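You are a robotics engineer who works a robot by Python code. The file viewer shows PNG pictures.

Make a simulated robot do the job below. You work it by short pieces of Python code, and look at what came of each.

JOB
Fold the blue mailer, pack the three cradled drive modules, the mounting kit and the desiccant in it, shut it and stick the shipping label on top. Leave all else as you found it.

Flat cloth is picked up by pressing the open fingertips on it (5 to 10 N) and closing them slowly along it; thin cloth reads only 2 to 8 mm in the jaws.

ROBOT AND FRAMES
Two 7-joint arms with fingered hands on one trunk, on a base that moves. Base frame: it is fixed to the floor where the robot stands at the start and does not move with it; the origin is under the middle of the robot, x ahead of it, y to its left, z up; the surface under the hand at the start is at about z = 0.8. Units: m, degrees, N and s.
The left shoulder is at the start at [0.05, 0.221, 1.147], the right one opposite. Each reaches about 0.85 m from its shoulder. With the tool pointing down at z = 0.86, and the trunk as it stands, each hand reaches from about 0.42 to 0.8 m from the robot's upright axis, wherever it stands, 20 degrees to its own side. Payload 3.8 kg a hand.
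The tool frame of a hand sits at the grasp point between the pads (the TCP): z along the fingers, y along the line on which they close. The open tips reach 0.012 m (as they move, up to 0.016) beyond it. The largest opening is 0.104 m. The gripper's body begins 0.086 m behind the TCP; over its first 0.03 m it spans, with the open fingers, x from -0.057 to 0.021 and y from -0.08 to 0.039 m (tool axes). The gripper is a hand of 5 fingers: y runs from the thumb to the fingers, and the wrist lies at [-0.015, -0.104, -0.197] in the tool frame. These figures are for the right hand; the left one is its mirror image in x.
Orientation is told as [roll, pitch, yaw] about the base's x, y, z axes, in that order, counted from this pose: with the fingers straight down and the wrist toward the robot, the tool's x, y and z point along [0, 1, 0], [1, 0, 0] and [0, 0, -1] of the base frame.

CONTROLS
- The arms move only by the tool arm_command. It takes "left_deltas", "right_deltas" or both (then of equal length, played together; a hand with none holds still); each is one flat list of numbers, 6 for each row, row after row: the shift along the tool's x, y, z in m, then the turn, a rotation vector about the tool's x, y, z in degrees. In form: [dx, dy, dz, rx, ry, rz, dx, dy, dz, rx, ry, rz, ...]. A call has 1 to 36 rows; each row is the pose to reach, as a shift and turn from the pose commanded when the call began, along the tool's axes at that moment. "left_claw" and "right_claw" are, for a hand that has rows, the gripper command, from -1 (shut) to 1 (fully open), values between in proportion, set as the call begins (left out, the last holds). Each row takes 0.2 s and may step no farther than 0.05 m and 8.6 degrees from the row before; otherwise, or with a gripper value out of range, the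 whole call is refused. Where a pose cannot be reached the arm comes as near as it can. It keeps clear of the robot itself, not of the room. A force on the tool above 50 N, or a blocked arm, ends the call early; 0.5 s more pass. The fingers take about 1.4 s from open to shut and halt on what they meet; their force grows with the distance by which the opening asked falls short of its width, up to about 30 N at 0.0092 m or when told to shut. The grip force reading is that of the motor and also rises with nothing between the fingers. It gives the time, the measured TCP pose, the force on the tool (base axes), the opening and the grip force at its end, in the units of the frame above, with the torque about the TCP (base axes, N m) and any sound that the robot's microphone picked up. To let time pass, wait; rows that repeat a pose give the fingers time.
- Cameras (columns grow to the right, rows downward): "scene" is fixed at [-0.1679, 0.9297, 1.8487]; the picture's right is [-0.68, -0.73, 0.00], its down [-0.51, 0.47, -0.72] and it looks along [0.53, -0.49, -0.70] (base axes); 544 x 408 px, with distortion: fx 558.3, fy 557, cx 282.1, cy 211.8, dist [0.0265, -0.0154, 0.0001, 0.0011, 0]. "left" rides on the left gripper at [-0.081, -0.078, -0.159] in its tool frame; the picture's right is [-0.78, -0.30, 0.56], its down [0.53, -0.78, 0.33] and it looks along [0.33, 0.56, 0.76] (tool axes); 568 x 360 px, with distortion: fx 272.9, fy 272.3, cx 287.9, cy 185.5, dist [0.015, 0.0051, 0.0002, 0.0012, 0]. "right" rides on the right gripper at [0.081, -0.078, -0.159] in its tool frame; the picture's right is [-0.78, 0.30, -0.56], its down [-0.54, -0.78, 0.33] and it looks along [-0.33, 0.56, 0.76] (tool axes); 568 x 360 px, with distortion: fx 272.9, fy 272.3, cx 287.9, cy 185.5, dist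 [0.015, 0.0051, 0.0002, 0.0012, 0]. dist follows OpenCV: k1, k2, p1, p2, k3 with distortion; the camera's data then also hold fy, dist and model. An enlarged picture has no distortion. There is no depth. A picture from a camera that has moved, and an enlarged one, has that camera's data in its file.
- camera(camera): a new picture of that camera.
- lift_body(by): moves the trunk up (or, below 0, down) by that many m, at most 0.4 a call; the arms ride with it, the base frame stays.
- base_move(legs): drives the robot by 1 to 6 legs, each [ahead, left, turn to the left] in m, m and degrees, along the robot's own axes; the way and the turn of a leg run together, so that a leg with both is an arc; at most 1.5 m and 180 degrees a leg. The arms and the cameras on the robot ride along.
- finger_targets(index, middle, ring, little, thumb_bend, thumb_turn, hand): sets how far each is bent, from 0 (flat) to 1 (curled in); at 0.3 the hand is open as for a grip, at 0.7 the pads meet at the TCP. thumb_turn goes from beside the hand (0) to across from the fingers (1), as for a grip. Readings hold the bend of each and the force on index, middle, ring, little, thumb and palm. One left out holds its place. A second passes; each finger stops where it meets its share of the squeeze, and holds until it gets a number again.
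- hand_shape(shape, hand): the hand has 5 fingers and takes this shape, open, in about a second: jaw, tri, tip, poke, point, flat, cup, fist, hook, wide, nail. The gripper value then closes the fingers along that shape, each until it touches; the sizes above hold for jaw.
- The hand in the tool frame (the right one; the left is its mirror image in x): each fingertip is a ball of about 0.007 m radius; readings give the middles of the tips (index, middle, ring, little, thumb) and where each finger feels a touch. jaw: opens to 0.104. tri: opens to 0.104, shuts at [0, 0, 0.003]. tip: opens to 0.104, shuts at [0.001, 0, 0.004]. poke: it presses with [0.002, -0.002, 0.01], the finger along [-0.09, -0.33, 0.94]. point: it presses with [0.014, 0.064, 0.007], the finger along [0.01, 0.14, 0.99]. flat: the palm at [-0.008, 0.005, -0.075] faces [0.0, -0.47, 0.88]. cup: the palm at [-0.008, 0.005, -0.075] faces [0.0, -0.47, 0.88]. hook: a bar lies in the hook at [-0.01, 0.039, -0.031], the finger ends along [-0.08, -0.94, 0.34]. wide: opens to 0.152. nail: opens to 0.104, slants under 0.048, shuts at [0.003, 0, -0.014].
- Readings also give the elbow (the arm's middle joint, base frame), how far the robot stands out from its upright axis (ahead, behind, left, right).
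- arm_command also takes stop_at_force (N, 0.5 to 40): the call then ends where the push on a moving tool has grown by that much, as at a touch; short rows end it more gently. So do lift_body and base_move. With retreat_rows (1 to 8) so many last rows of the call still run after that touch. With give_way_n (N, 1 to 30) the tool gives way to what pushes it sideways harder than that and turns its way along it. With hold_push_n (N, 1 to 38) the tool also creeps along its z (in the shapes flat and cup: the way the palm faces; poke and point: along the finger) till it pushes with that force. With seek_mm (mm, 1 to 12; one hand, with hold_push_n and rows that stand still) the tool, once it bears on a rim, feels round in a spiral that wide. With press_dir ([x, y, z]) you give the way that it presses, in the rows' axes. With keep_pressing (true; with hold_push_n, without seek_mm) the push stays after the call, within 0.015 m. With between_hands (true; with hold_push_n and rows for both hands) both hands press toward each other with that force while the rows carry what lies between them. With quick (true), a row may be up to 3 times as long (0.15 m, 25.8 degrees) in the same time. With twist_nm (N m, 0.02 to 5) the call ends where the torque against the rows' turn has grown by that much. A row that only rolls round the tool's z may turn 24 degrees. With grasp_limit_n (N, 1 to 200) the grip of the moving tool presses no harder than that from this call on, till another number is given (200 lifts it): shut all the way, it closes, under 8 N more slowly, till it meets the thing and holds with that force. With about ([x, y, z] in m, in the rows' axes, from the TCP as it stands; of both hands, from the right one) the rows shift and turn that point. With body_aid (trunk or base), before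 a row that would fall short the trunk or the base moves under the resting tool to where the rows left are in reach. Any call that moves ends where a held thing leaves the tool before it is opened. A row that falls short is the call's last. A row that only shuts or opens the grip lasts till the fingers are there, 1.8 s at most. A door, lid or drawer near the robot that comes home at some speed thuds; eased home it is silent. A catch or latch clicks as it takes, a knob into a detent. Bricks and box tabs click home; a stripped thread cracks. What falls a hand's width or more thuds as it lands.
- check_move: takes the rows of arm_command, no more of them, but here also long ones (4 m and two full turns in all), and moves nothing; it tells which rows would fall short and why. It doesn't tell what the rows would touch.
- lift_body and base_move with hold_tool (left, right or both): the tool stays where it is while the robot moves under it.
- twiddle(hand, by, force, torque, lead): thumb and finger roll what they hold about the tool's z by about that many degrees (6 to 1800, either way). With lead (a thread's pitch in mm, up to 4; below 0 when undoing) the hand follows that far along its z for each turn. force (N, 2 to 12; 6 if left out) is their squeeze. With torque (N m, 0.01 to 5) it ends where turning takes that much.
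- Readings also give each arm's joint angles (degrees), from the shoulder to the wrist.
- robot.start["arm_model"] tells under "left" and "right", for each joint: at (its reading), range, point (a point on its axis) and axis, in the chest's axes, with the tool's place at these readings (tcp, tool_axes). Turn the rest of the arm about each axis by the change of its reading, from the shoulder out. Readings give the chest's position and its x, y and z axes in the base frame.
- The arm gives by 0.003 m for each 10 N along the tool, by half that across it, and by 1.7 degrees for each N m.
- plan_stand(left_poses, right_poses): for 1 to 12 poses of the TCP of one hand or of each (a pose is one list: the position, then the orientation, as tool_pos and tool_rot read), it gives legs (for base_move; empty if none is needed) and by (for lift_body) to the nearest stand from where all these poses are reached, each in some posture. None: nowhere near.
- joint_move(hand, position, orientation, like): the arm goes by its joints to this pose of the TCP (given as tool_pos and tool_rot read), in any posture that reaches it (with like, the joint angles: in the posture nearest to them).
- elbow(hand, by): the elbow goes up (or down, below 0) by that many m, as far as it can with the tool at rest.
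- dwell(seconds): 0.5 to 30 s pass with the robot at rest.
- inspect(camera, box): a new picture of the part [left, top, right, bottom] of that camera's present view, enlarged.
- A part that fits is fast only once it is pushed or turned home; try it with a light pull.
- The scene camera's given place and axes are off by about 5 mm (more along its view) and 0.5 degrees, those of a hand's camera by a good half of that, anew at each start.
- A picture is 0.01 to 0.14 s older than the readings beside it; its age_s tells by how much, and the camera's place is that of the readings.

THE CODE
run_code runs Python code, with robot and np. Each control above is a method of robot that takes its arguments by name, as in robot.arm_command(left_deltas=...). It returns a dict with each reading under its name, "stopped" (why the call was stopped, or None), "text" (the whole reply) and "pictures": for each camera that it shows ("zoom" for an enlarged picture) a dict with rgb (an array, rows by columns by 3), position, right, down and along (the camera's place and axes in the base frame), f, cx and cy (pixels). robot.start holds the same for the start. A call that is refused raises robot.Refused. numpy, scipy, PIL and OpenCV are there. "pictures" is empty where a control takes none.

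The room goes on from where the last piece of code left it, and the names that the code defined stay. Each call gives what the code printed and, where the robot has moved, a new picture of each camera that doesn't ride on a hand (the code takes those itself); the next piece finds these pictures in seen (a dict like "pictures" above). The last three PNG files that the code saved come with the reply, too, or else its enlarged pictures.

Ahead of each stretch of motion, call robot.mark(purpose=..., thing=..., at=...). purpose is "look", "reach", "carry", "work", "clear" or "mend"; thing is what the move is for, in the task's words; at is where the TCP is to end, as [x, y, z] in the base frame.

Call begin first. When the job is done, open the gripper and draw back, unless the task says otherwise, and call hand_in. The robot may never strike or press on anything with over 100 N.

Request:
begin()

```text
The code runs in /workdir/runs/start0.
clock: 0.0
left_tool_pos: [0.3783, 0.4096, 1.0365]
left_tool_rot: [-0.1, 0.0, -0.1]
left_contact_force: [0.2, 0.7, -0.1]
left_ft_torque: [0.01, 0.02, 0.02]
left_opening: 0.1034
left_grip_force: 0.0
left_shape: jaw
left_bend: [0.3, 0.3, 0.3, 0.3, 0.3, 0.97]
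left_finger forces: [0.1, 0.1, 0.1, 0.0, 0.0, 0.1]
left_fingertips: [[-0.0056, 0.0578, 0.0029], [0.0108, 0.0594, 0.0048], [0.0279, 0.0605, -0.0001], [0.0431, 0.0573, -0.0188], [0.0002, -0.0591, 0.0028]]
left_joint angles: [-18.2, 63.1, 57.0, 130.7, 75.4, -91.0, 17.0]
left_elbow: [0.0155, 0.4931, 1.0424]
right_tool_pos: [0.484, 0.0815, 1.0967]
right_tool_rot: [0.1, -0.2, 0.0]
right_contact_force: [0.2, 0.4, 0.3]
right_ft_torque: [0.0, 0.03, -0.01]
right_opening: 0.1037
right_grip_force: 0.0
right_shape: jaw
right_bend: [0.3, 0.3, 0.3, 0.3, 0.3, 0.97]
right_finger forces: [0.0, 0.1, 0.0, 0.1, 0.0, 0.0]
right_fingertips: [[0.0055, 0.0582, 0.003], [-0.0112, 0.0592, 0.0043], [-0.0281, 0.0586, 0.0003], [-0.043, 0.0573, -0.0192], [-0.0002, -0.0593, 0.0021]]
right_joint angles: [115.8, 12.3, -83.7, 95.6, -108.6, 93.7, -98.4]
right_elbow: [0.3269, -0.2549, 1.2397]
trunk travel left (down, up): [-0.225, 0.231]
robot x, y, heading: [0.0, 0.0045, -0.1]
stands out: [0.561, 0.316, 0.561, 0.311]
chest position: [0.0107, 0.0001, 1.1514]
chest axes: [[0.99, 0.0, -0.141], [0.0, 1.0, -0.0001], [0.141, 0.0001, 0.99]]
at 0 s; pictures: scene
```

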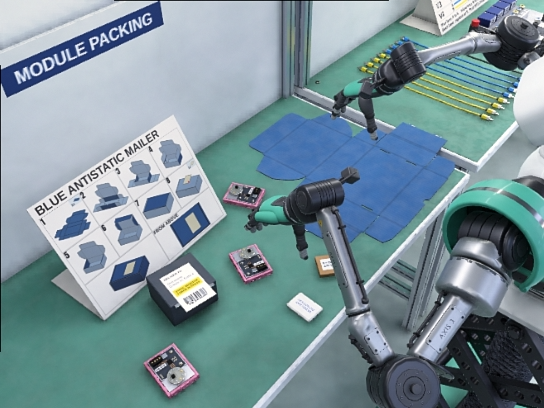

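```python
import numpy as np, json
from PIL import Image
print(robot.start.keys())
print(json.dumps(robot.start['arm_model'],default=str)[:3000])
r=robot.inspect(camera='scene',box=[20,110,230,320])
print(r['text']); print({k:v for k,v in r['pictures']['zoom'].items() if k!='rgb'}, r['pictures']['zoom']['rgb'].shape)
Image.fromarray(r['pictures']['zoom']['rgb']).save('a.png')
r=robot.inspect(camera='scene',box=[240,90,480,270])
Image.fromarray(r['pictures']['zoom']['rgb']).save('b.png')
r=robot.inspect(camera='scene',box=[130,170,370,408])
Image.fromarray(r['pictures']['zoom']['rgb']).save('c.png')
```

```text
dict_keys(['stopped', 'text', 'clock', 'left_tool_pos', 'left_tool_rot', 'left_contact_force', 'left_ft_torque', 'left_opening', 'left_grip_force', 'left_shape', 'left_bend', 'left_finger forces', 'left_fingertips', 'left_joint angles', 'left_elbow', 'right_tool_pos', 'right_tool_rot', 'right_contact_force', 'right_ft_torque', 'right_opening', 'right_grip_force', 'right_shape', 'right_bend', 'right_finger forces', 'right_fingertips', 'right_joint angles', 'right_elbow', 'trunk travel left (down, up)', 'robot x, y, heading', 'stands out', 'chest position', 'chest axes', 'pictures', 'arm_model'])
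{"left": {"at": [-18.23, 63.06, 56.98, 130.66, 75.38, -91.0, 16.97], "range": [[-66.0, 170.0], [-23.0, 147.0], [-147.0, 147.0], [2.0, 144.0], [-164.0, 164.0], [-115.0, 115.0], [-172.0, 172.0]], "point": [[0.0397, 0.1519, 0.0003], [0.0397, 0.2209, 0.0003], [0.0273, 0.2991, -0.0374], [0.0206, 0.4925, -0.1094], [0.1014, 0.4891, -0.0363], [0.2491, 0.4238, 0.1176], [0.288, 0.4238, 0.0787]], "axis": [[0.0, -1.0, -0.0001], [0.9499, 0.0001, -0.3127], [0.1417, -0.8915, 0.4303], [0.6446, -0.2468, -0.7236], [-0.6622, 0.2928, -0.6898], [-0.2069, -0.9562, -0.2071], [-0.7085, 0.0005, 0.7057]], "slides": [false, false, false, false, false, false, false], "tcp": [0.3803, 0.4088, -0.063], "tool_axes": [[0.001, 1.0, 0.0003], [0.99, -0.001, 0.1411], [0.1411, 0.0002, -0.99]]}, "right": {"at": [115.77, 12.3, -83.69, 95.57, -108.58, 93.72, -98.4], "range": [[-66.0, 170.0], [-23.0, 147.0], [-147.0, 147.0], [2.0, 144.0], [-164.0, 164.0], [-115.0, 115.0], [-172.0, 172.0]], "point": [[0.0397, -0.1522, 0.0002], [0.0397, -0.2213, 0.0002], [0.1168, -0.2399, 0.0374], [0.3009, -0.2547, 0.1299], [0.3331, -0.1546, 0.1586], [0.3458, 0.0656, 0.1919], [0.3847, 0.0656, 0.153]], "axis": [[0.0, -1.0, -0.0001], [0.4349, 0.0001, -0.9005], [0.8798, -0.213, 0.4249], [-0.4534, -0.1076, 0.8848], [0.0567, 0.9872, 0.1491], [-0.6987, 0.1459, -0.7004], [0.708, 0.0003, -0.7062]], "slides": [false, false, false, false, false, false, false], "tcp": [0.4769, 0.0806, 0.0113], "tool_axes": [[-0.0004, 1.0, 0.0001], [0.9901, 0.0004, 0.1404], [0.1404, 0.0001, -0.9901]]}}
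1.95 times; it has an f, cx and cy of its own
{'position': array([-0.1679,  0.9297,  1.8487]), 'right': array([-0.6801, -0.7331,  0.    ]), 'down': array([-0.511 ,  0.474 , -0.7171]), 'along': array([ 0.5257, -0.4877, -0.697 ]), 'f': 1087.6, 'cx': 546.7, 'cy': 198.5, 'age_s': 0.033} (410, 544, 3)
at 0 s; pictures: a.png, b.png, c.png
```

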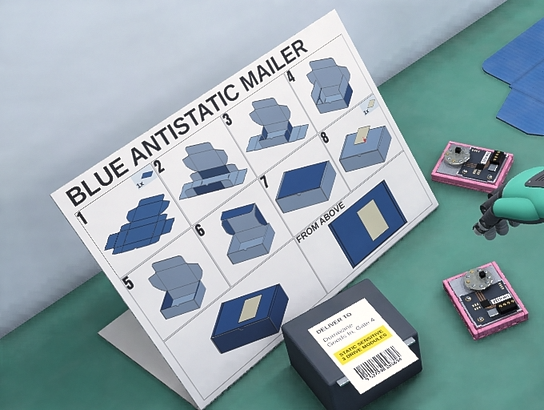

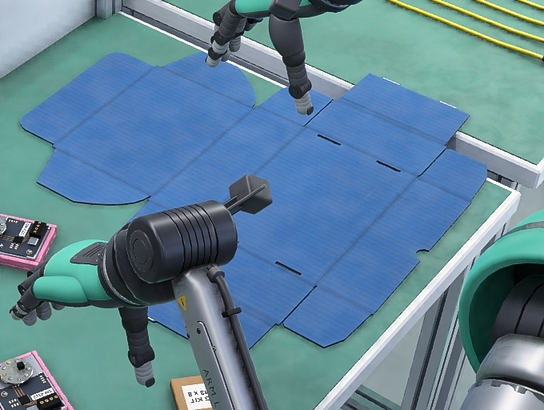

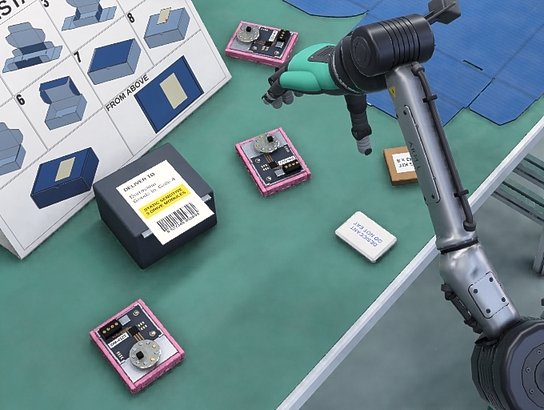

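```python
def zoom(box,cam='scene',name=None,scale=None):
    r=robot.inspect(camera=cam,box=box)
    p=r['pictures']['zoom']
    if name:
        im=Image.fromarray(p['rgb'])
        if scale: im=im.resize((int(im.width*scale),int(im.height*scale)),Image.LANCZOS)
        im.save(name)
    return p
zoom([45,170,125,245],name='a.png',scale=1.8)
zoom([115,135,205,205],name='b.png',scale=1.8)
zoom([70,200,160,295],name='c.png',scale=1.8)
```

```text
at 0 s; pictures: a.png, b.png, c.png
```

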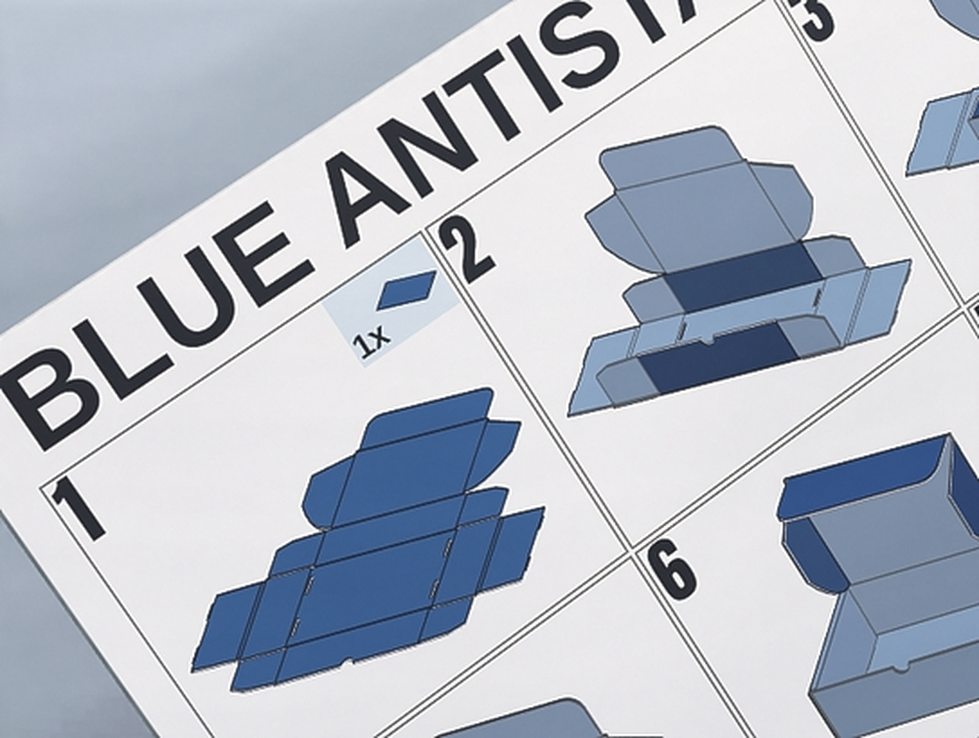

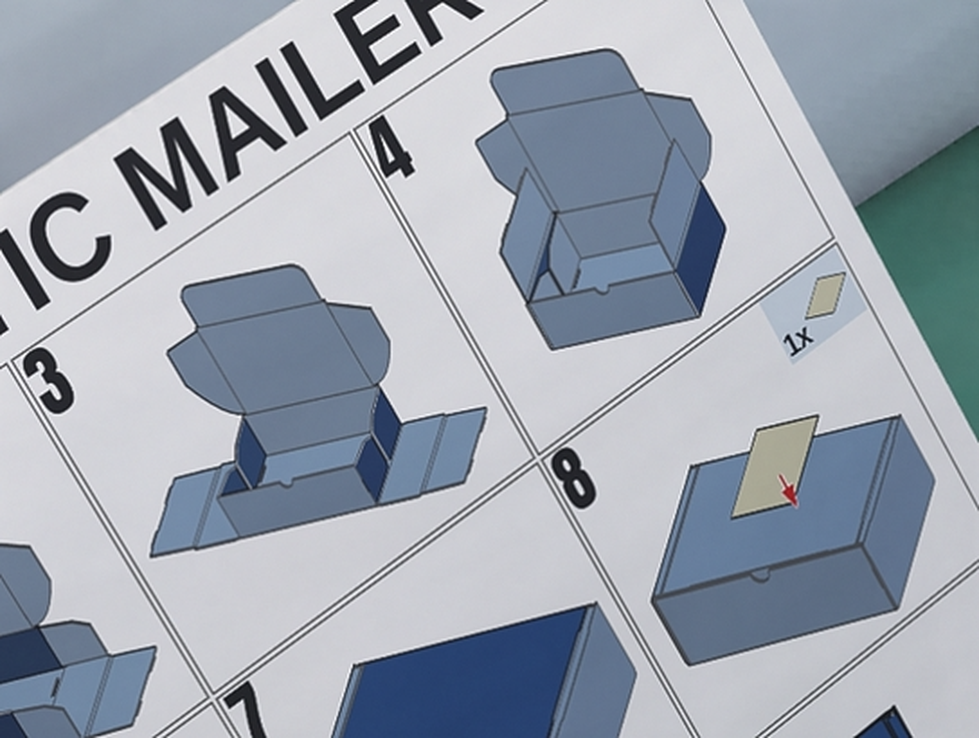

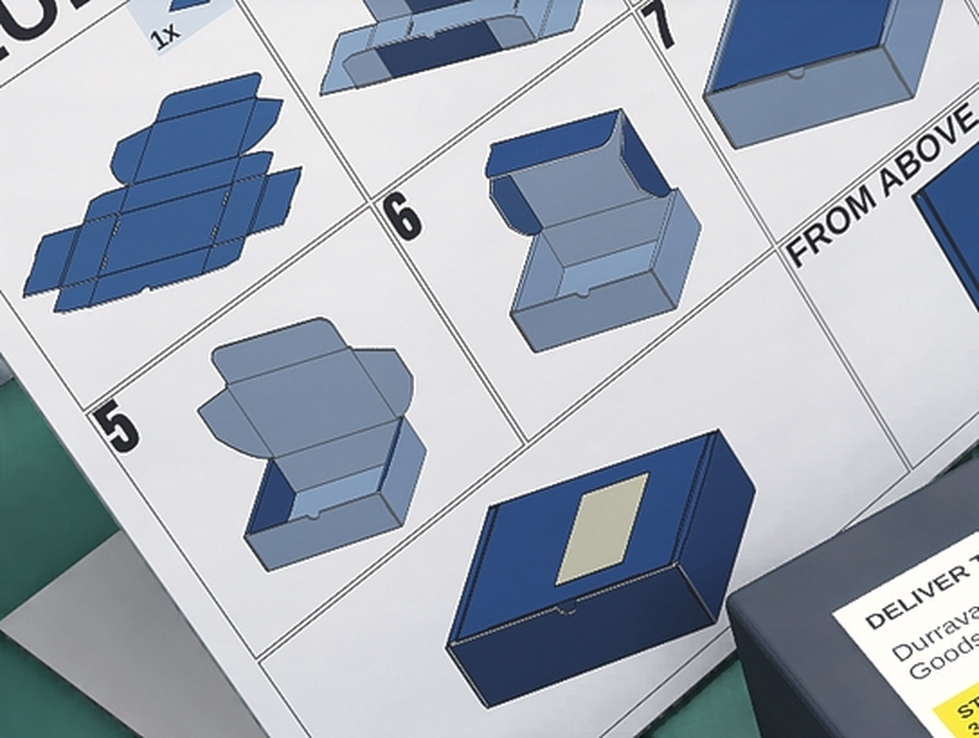

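```python
zoom([135,160,225,260],name='a.png',scale=1.8)
pl=robot.camera(camera='left')['pictures']['left']
pr=robot.camera(camera='right')['pictures']['right']
Image.fromarray(pl['rgb']).resize((1136,720),Image.LANCZOS).save('b.png')
Image.fromarray(pr['rgb']).resize((1136,720),Image.LANCZOS).save('c.png')
print({k:v for k,v in pl.items() if k!='rgb'})
print({k:v for k,v in pr.items() if k!='rgb'})
print({k:v for k,v in robot.start['pictures']['scene'].items() if k!='rgb'})
```

```text
{'position': array([0.3001, 0.3295, 1.1943]), 'right': array([-0.2967, -0.7764, -0.556 ]), 'down': array([-0.7766,  0.535 , -0.3327]), 'along': array([ 0.5558,  0.3331, -0.7617]), 'f': 272.9, 'cx': 287.9, 'cy': 185.5, 'fy': 272.3, 'dist': array([0.015 , 0.0051, 0.0002, 0.0012, 0.    ]), 'model': 'radial', 'age_s': 0.034}
{'position': array([0.4064, 0.1627, 1.2553]), 'right': array([ 0.2968, -0.7754,  0.5573]), 'down': array([-0.7767, -0.5355, -0.3314]), 'along': array([ 0.5555, -0.3346, -0.7613]), 'f': 272.9, 'cx': 287.9, 'cy': 185.5, 'fy': 272.3, 'dist': array([0.015 , 0.0051, 0.0002, 0.0012, 0.    ]), 'model': 'radial', 'age_s': 0.053}
{'position': array([-0.1679,  0.9297,  1.8487]), 'right': array([-0.6801, -0.7331,  0.    ]), 'down': array([-0.511 ,  0.474 , -0.7171]), 'along': array([ 0.5257, -0.4877, -0.697 ]), 'f': 558.3, 'cx': 282.1, 'cy': 211.8, 'fy': 557.0, 'dist': array([ 0.0265, -0.0154,  0.0001,  0.0011,  0.    ]), 'model': 'radial', 'age_s': 0.033}
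at 0 s; pictures: a.png, b.png, c.png
```

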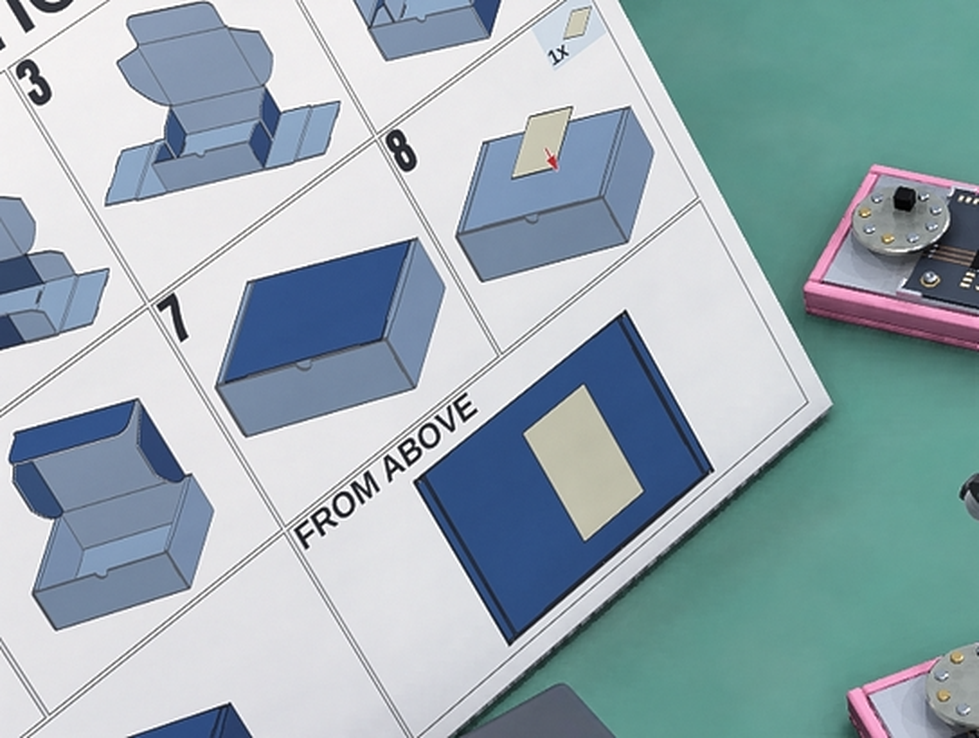

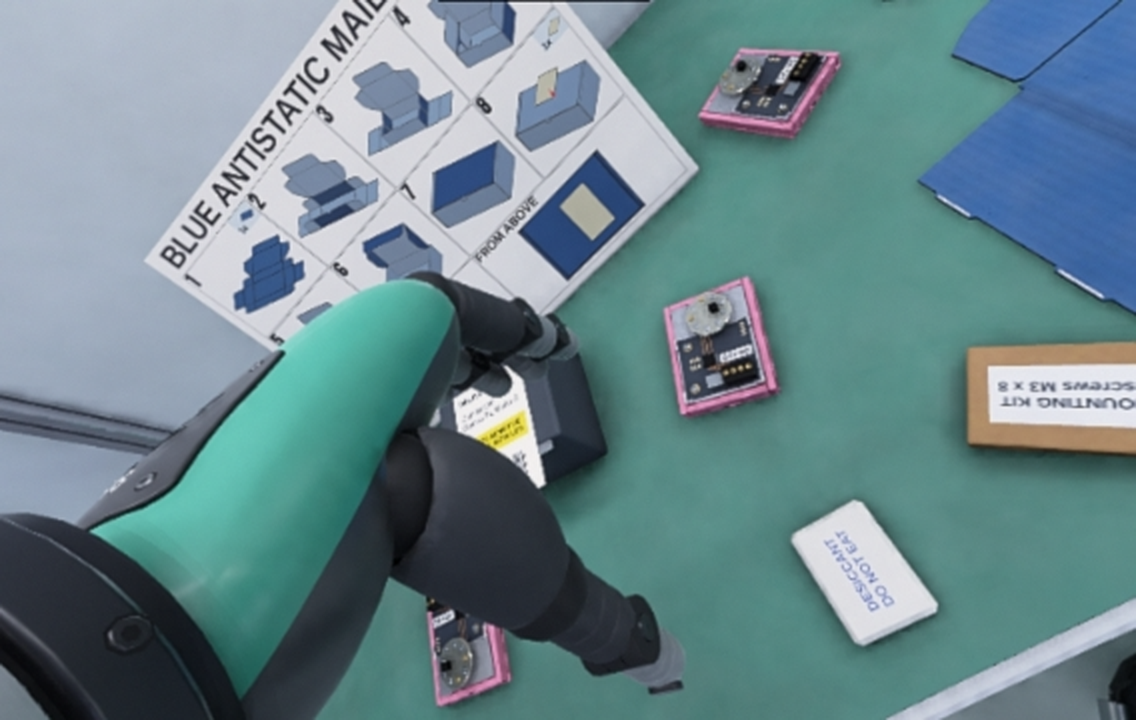

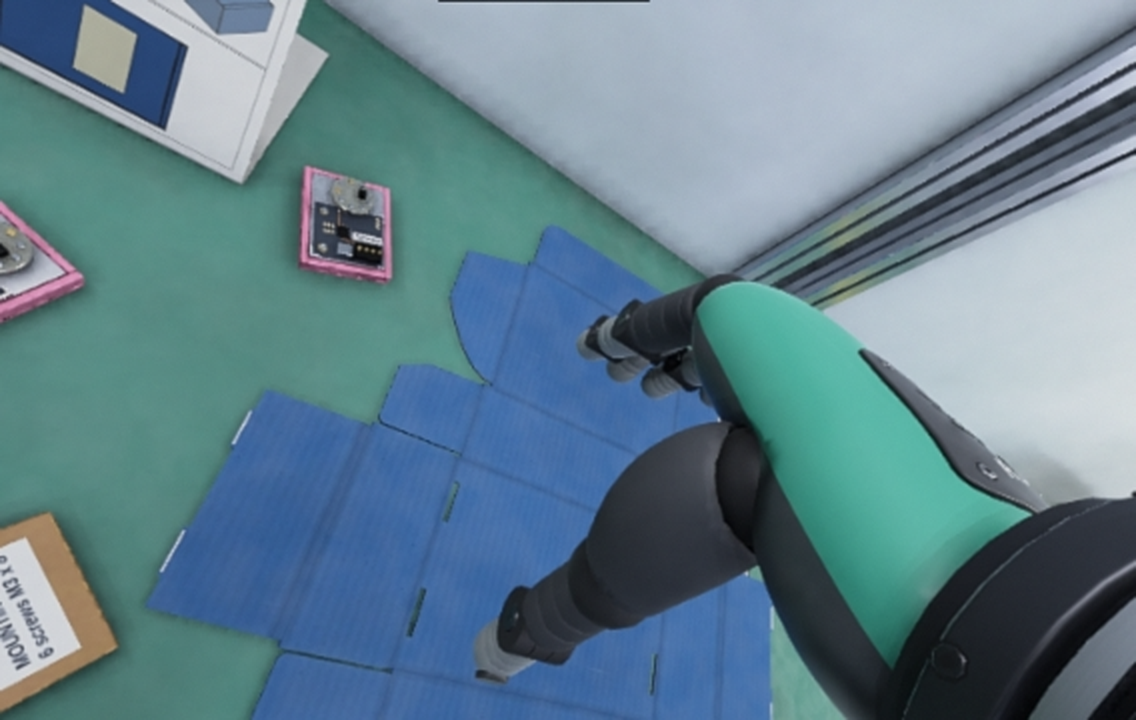

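```python
import cv2
from PIL import ImageDraw
from scipy.spatial.transform import Rotation as Rot
def proj(p,P):
    P=np.asarray(P,float); d=P-p['position']
    z=d@p['along']; x=(d@p['right'])/z; y=(d@p['down'])/z
    if 'dist' in p and p['dist'] is not None:
        k1,k2,p1,p2,k3=p['dist']; r2=x*x+y*y; s=1+k1*r2+k2*r2**2+k3*r2**3
        x,y=x*s+2*p1*x*y+p2*(r2+2*x*x), y*s+p1*(r2+2*y*y)+2*p2*x*y
    u=p['f']*x+p['cx']; v=p.get('fy',p['f'])*y+p['cy']
    u=np.where(z>0.01,u,-1e4)
    return np.stack([u,v],-1)
def ray(p,u,v):
    x=(u-p['cx'])/p['f']; y=(v-p['cy'])/p.get('fy',p['f'])
    if 'dist' in p and p['dist'] is not None:
        xy=cv2.undistortPoints(np.array([[[x,y]]],float),np.eye(3),np.array(p['dist'],float))[0,0]; x,y=xy
    d=p['along']+x*p['right']+y*p['down']; return d/np.linalg.norm(d)
def onz(p,u,v,z=0.8):
    d=ray(p,u,v); return p['position']+d*(z-p['position'][2])/d[2]
def tri(obs):
    A=np.zeros((3,3));b=np.zeros(3)
    for p,u,v in obs:
        d=ray(p,u,v);M=np.eye(3)-np.outer(d,d);A+=M;b+=M@p['position']
    X=np.linalg.solve(A,b)
    return X,[np.round(proj(p,X)-[u,v],1) for p,u,v in obs]
def ortho(ps,xr,yr,z=0.8,res=0.0006,grid=0.05,name=None):
    # up = +x, left=+y
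    xs=np.arange(xr[1],xr[0],-res); ys=np.arange(yr[1],yr[0],-res)
    X,Y=np.meshgrid(xs,ys,indexing='ij'); P=np.stack([X,Y,np.full_like(X,z)],-1)
    out=np.zeros(X.shape+(3,),np.uint8)
    if isinstance(ps,dict): ps=[ps]
    for p in ps:
        uv=proj(p,P).astype(np.float32); h,w=p['rgb'].shape[:2]
        m=(uv[...,0]>=0)&(uv[...,0]<w-1)&(uv[...,1]>=0)&(uv[...,1]<h-1)
        o=cv2.remap(p['rgb'],uv[...,0],uv[...,1],cv2.INTER_CUBIC); out[m]=o[m]
    im=Image.fromarray(out); d=ImageDraw.Draw(im,'RGBA')
    if grid:
        for gx in np.arange(np.ceil(xr[0]/grid)*grid,xr[1],grid):
            r=(xr[1]-gx)/res; d.line([(0,r),(im.width,r)],fill=(255,255,0,70)); d.text((2,r),f'{gx:.2f}',fill=(255,255,0,255))
        for gy in np.arange(np.ceil(yr[0]/grid)*grid,yr[1],grid):
            c=(yr[1]-gy)/res; d.line([(c,0),(c,im.height)],fill=(255,255,0,70)); d.text((c+2,2),f'{gy:.2f}',fill=(255,255,0,255))
    if name: im.save(name)
    return im
def tiles(box,n=(3,3),cam='scene'):
    l,t,r,b=box; out=[]
    w=(r-l)/n[0];h=(b-t)/n[1]
    for i in range(n[0]):
        for j in range(n[1]):
            out.append(zoom([int(max(0,l+i*w-3)),int(max(0,t+j*h-3)),int(l+(i+1)*w+3),int(t+(j+1)*h+3)],cam))
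    return out
T0=tiles([230,90,490,275],(3,3))
ortho(T0,(0.2,0.85),(-0.4,0.35),res=0.0007,name='a.png')
ortho(pr,(0.2,0.85),(-0.4,0.35),res=0.0007,name='b.png')
ps0=robot.camera(camera='scene')['pictures']['scene']
ortho(ps0,(0.1,1.0),(-0.5,0.9),res=0.0012,grid=0.1,name='c.png')
```

```text
at 0 s; pictures: a.png, b.png, c.png
```

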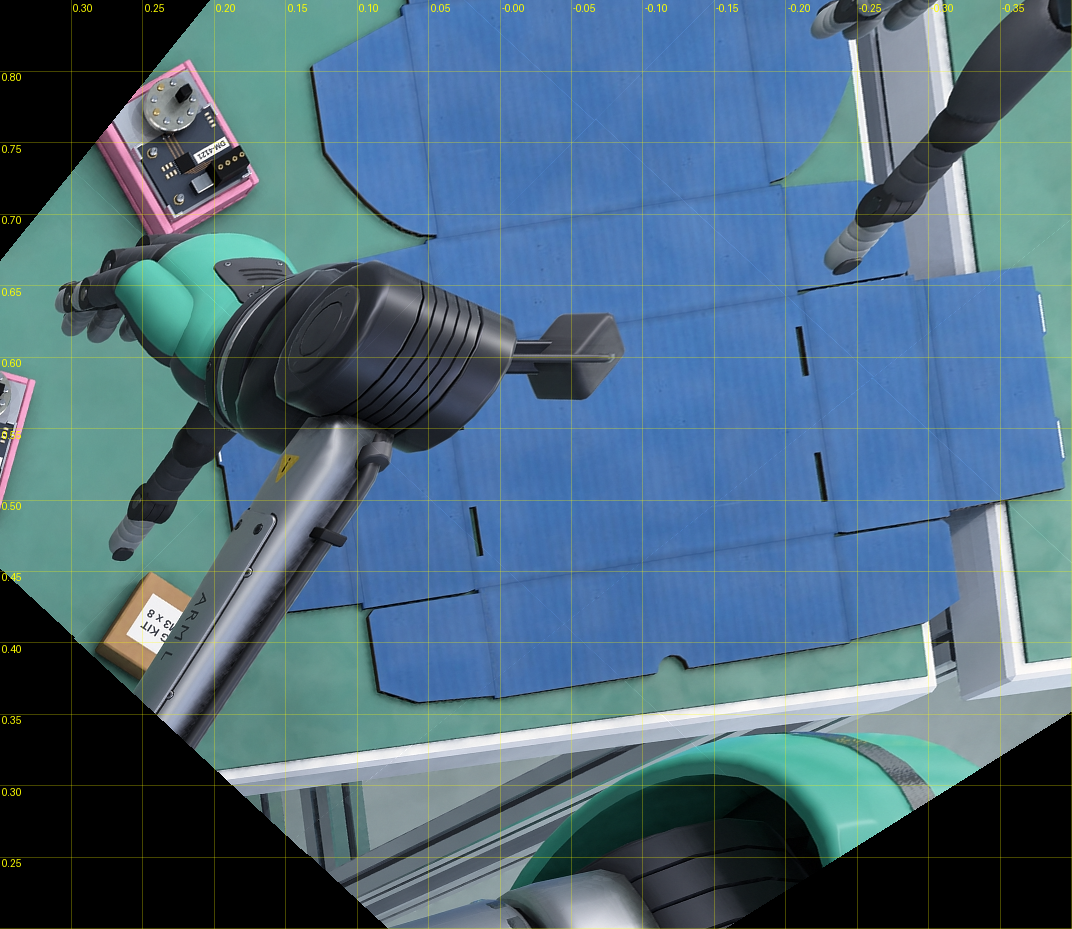

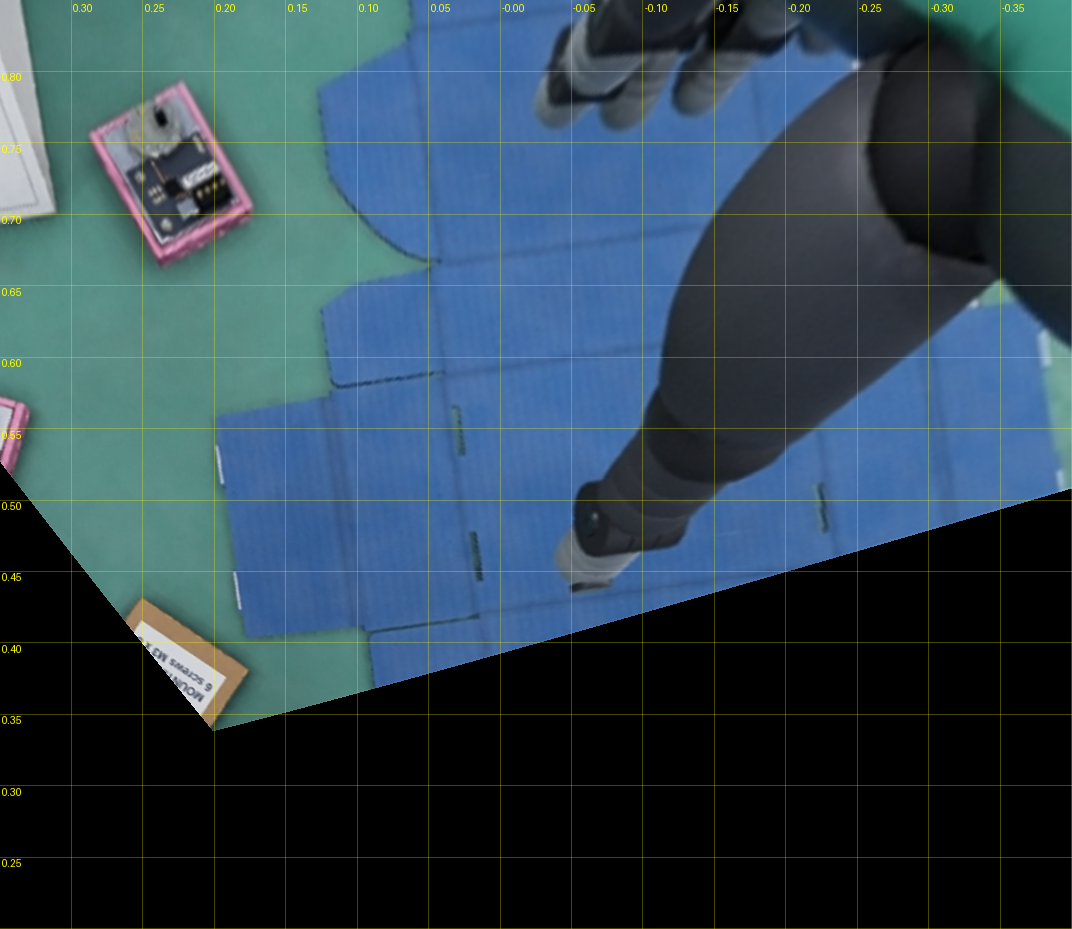

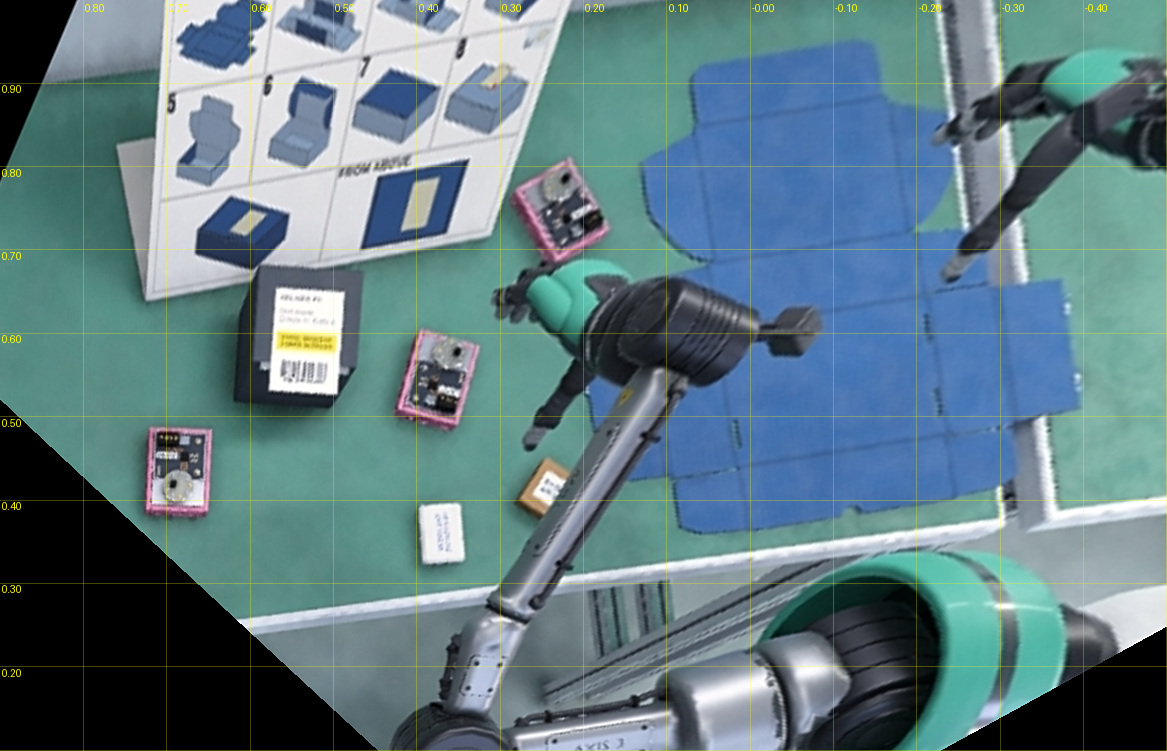

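```python
zoom([345,195,415,250],name='a.png',scale=1.8)
zoom([395,115,475,200],name='b.png',scale=1.8)
zoom([243,125,323,190],name='c.png',scale=1.8)
```

```text
at 0 s; pictures: a.png, b.png, c.png
```

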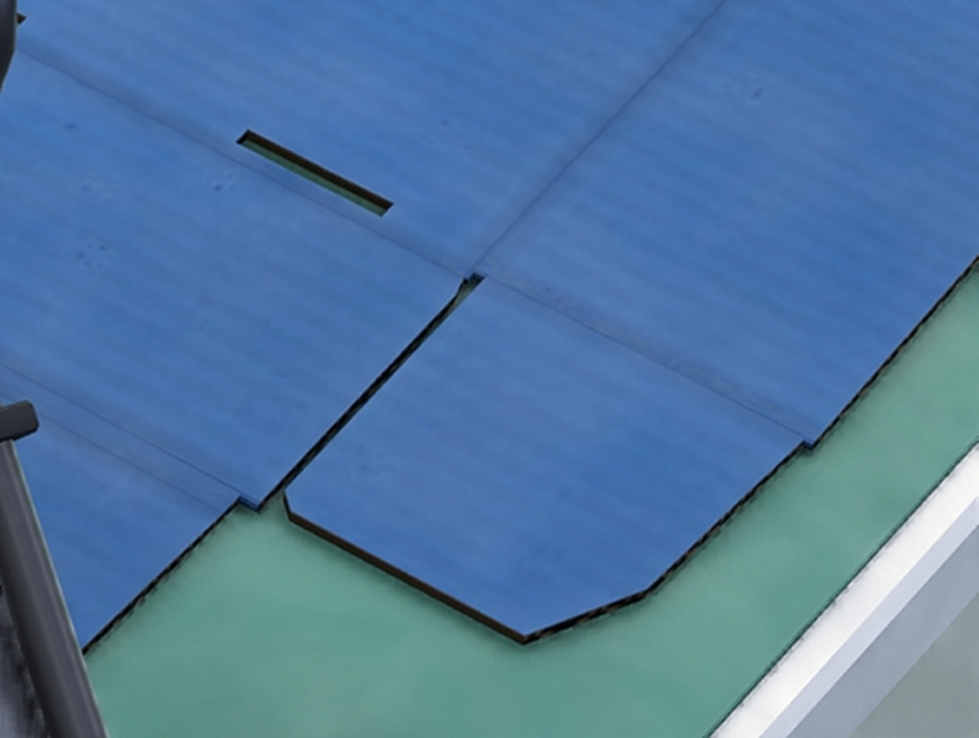

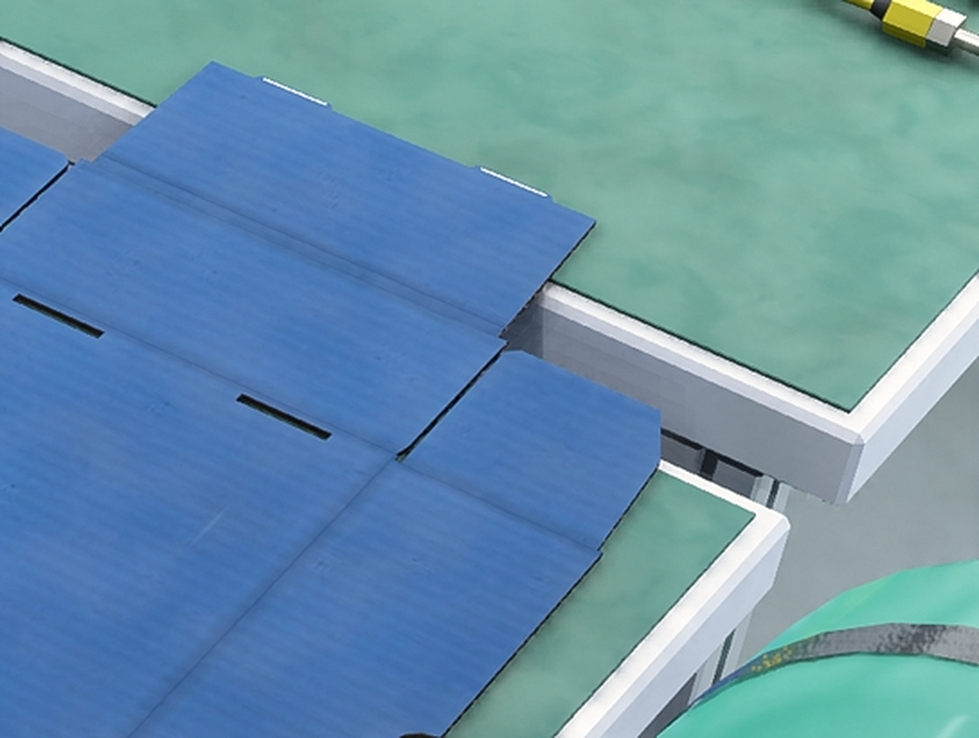

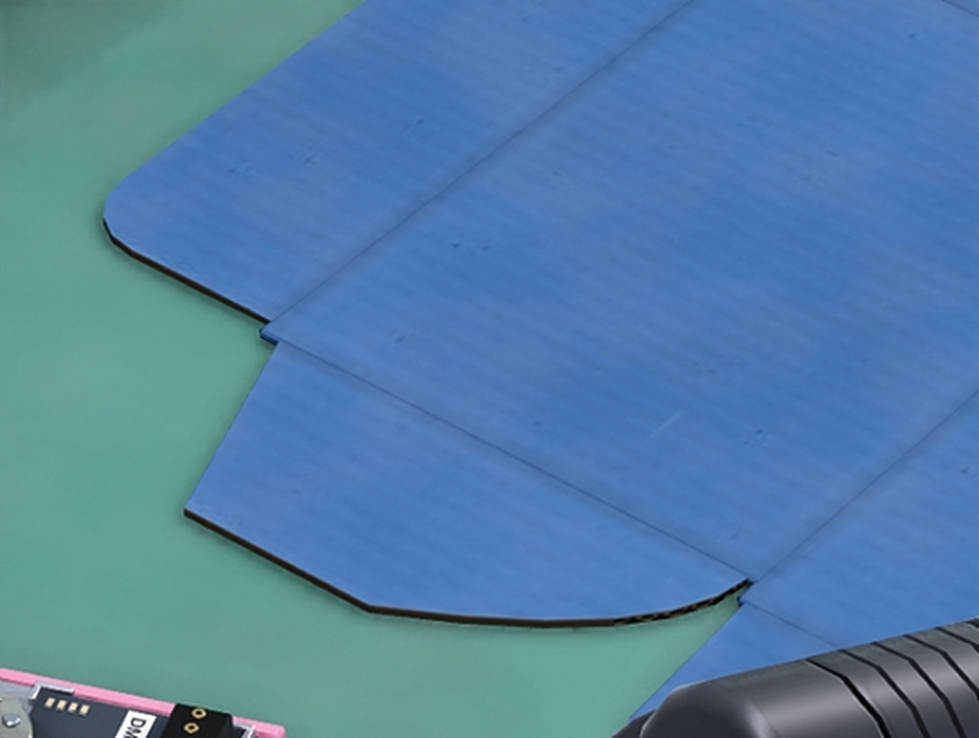

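```python
zoom([60,180,240,340],cam='right',name='a.png',scale=1.8)
zoom([440,0,568,170],cam='left',name='b.png',scale=1.8)
zoom([140,240,230,335],name='c.png',scale=1.8)
```

```text
at 0 s; pictures: a.png, b.png, c.png
```

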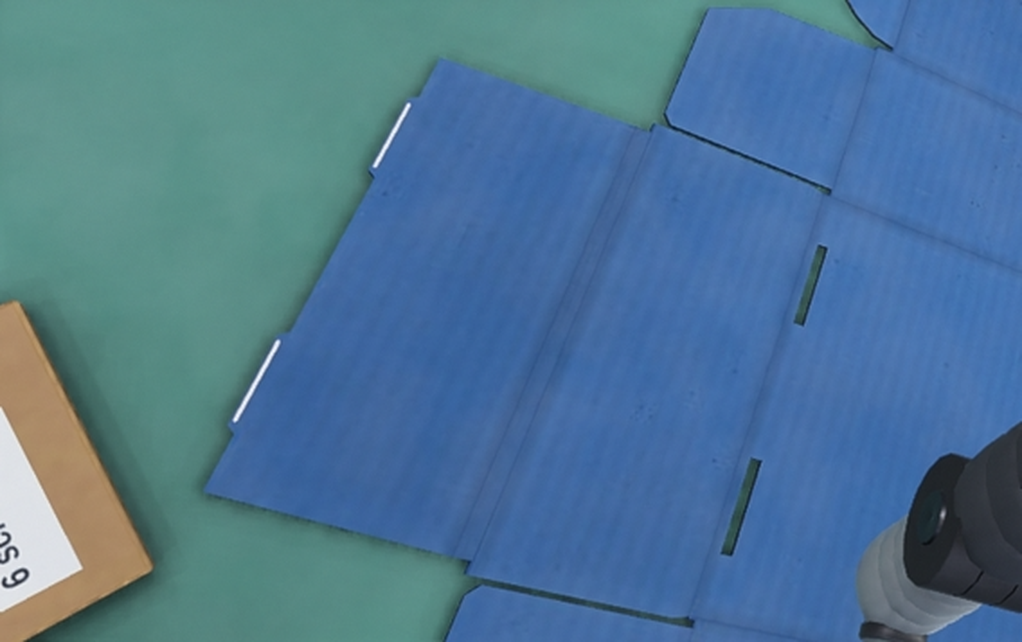

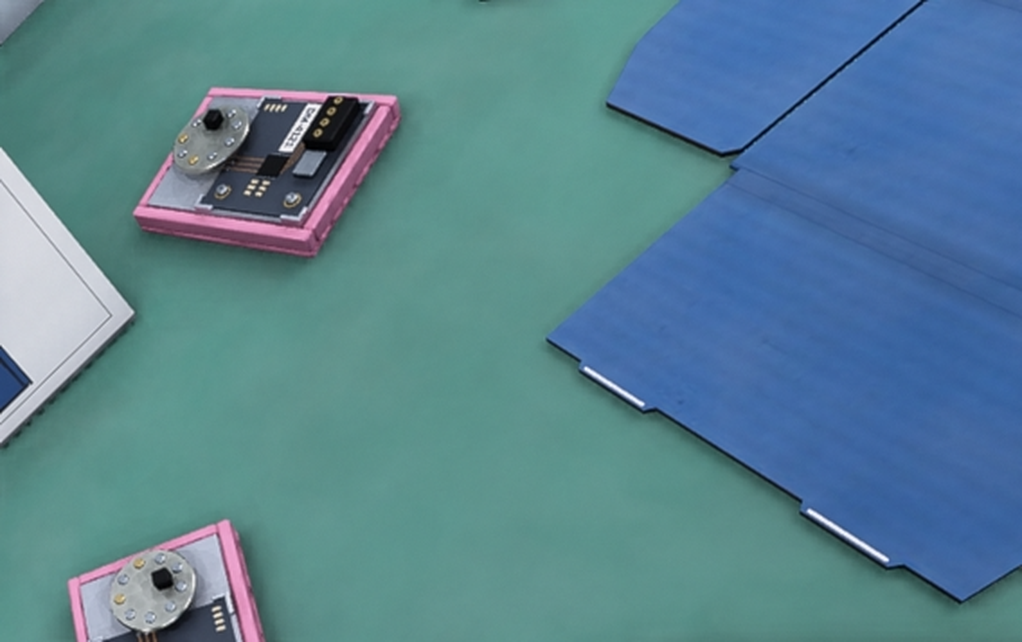

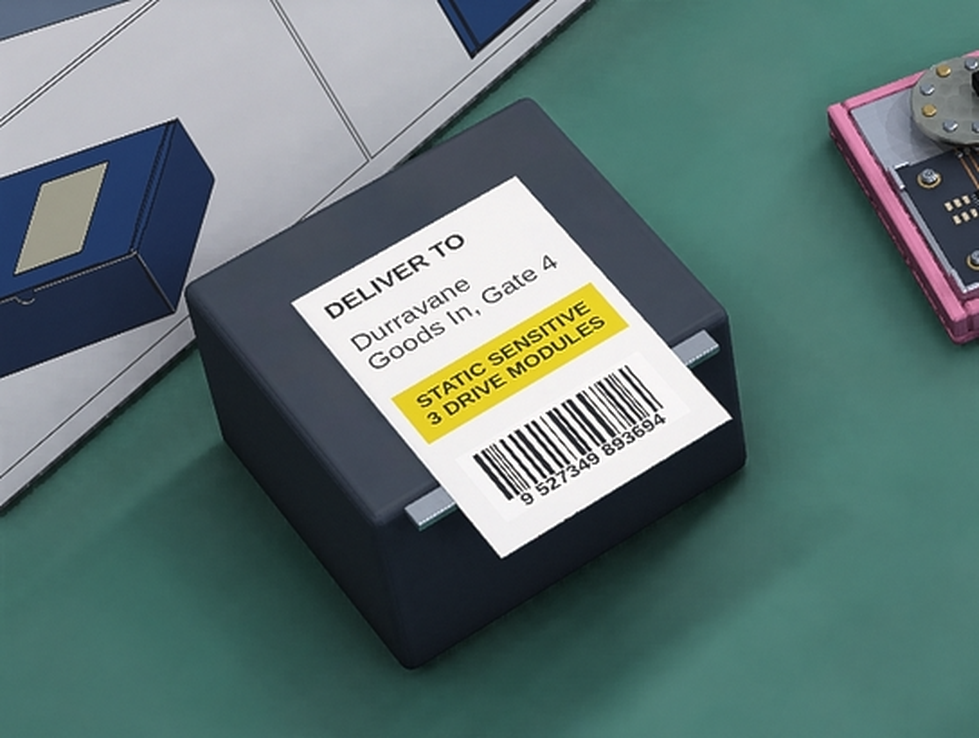

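```python
zoom([220,280,310,355],cam='right',name='a.png',scale=1.8)
zoom([235,195,325,270],name='b.png',scale=1.8)
zoom([315,70,405,145],name='c.png',scale=1.8)
```

```text
at 0 s; pictures: a.png, b.png, c.png
```

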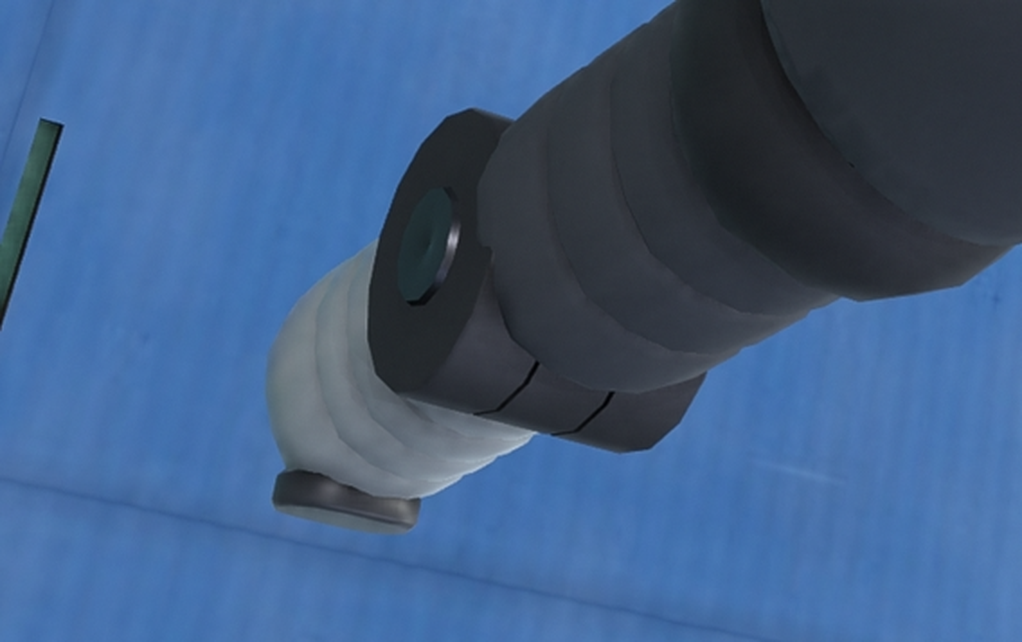

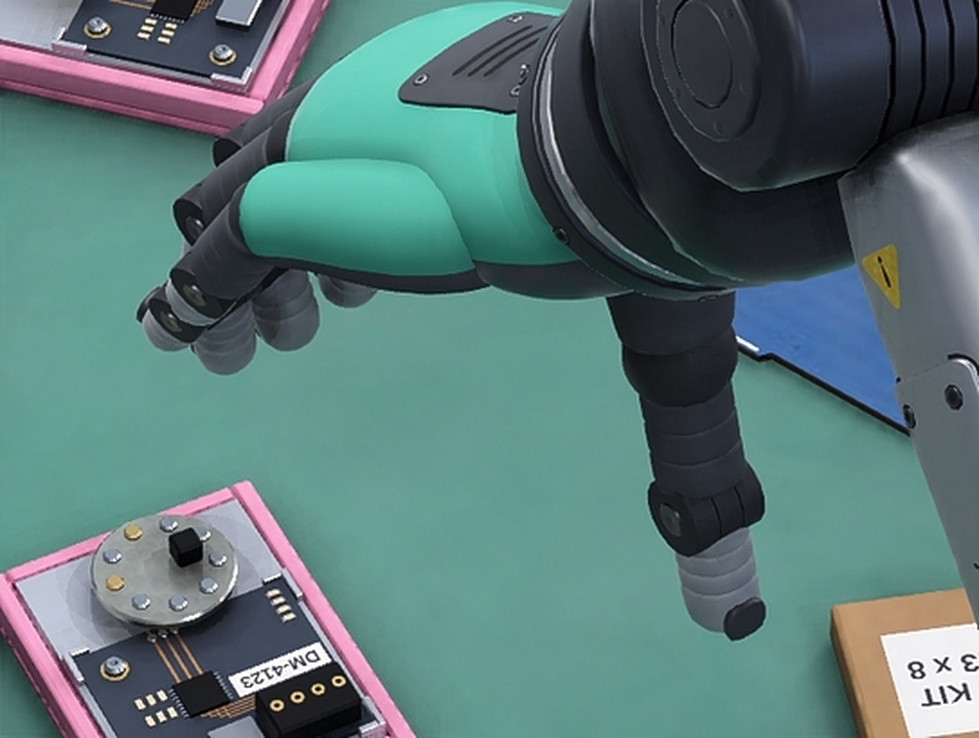

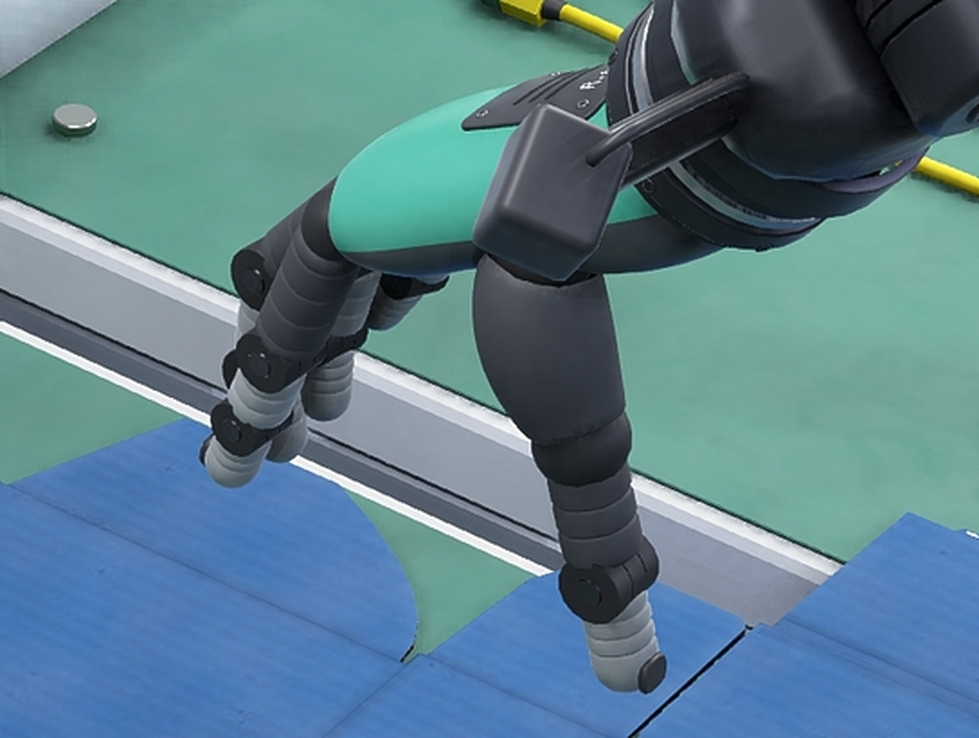

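```python
import time; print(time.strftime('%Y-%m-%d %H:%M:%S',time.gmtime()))
TS=tiles([130,90,490,405],(5,5))
TR=tiles([0,60,400,360],(4,3),cam='right')
TL=tiles([200,0,565,355],(4,4),cam='left')
ortho(TS,(0.33,0.98),(-0.42,0.22),z=0.803,res=0.0005,grid=None,name='a.png')
ortho(TR,(0.33,0.98),(-0.42,0.22),z=0.803,res=0.0005,grid=None,name='b.png')
ortho(TL,(0.33,0.98),(-0.42,0.22),z=0.803,res=0.0005,grid=None,name='c.png')
```

```text
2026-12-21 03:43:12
Traceback (most recent call last):
  File "code8", line 4, in <module>
    TR=tiles([0,60,400,360],(4,3),cam='right')
  File "code4", line 50, in tiles
    out.append(zoom([int(max(0,l+i*w-3)),int(max(0,t+j*h-3)),int(l+(i+1)*w+3),int(t+(j+1)*h+3)],cam))
               ~~~~^^^^^^^^^^^^^^^^^^^^^^^^^^^^^^^^^^^^^^^^^^^^^^^^^^^^^^^^^^^^^^^^^^^^^^^^^^^^^^^^^
  File "code2", line 3, in zoom
    r=robot.inspect(camera=cam,box=box)
Refused: 363 is not a number from 0 to 360
at 0 s; pictures: 054_zoom.png, 055_zoom.png, 056_zoom.png
```

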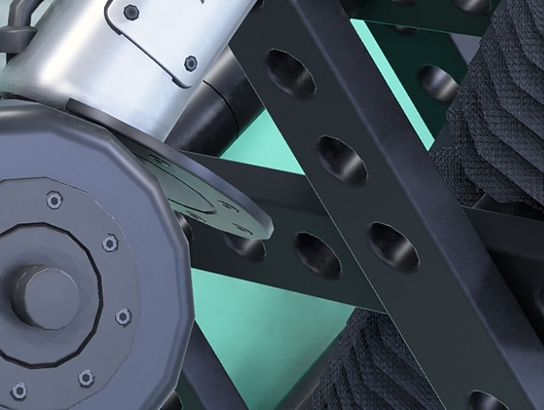

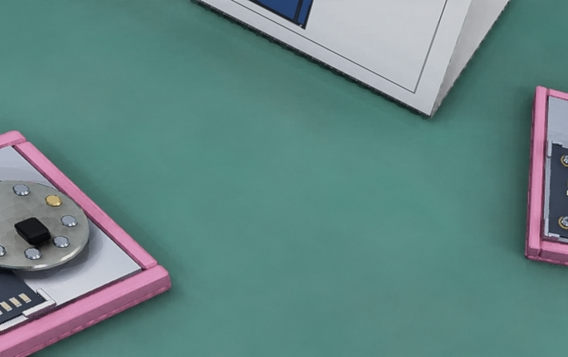

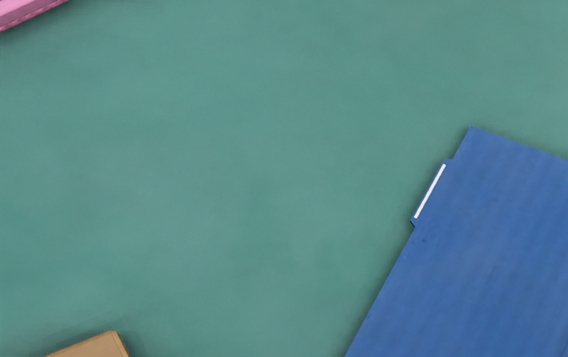

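```python
def tiles(box,n=(3,3),cam='scene'):
    l,t,r,b=box; out=[]; W,H=(544,408) if cam=='scene' else (568,360)
    w=(r-l)/n[0];h=(b-t)/n[1]
    for i in range(n[0]):
        for j in range(n[1]):
            out.append(zoom([int(max(0,l+i*w-3)),int(max(0,t+j*h-3)),int(min(W,l+(i+1)*w+3)),int(min(H,t+(j+1)*h+3))],cam))
    return out
TR=tiles([0,60,400,360],(3,3),cam='right')
TL=tiles([200,0,568,360],(3,3),cam='left')
ortho(TS,(0.33,0.98),(-0.42,0.22),z=0.803,res=0.0005,grid=None,name='a.png')
ortho(TR,(0.33,0.98),(-0.42,0.22),z=0.803,res=0.0005,grid=None,name='b.png')
ortho(TL,(0.33,0.98),(-0.42,0.22),z=0.803,res=0.0005,grid=None,name='c.png')
```

```text
at 0 s; pictures: a.png, b.png, c.png
```

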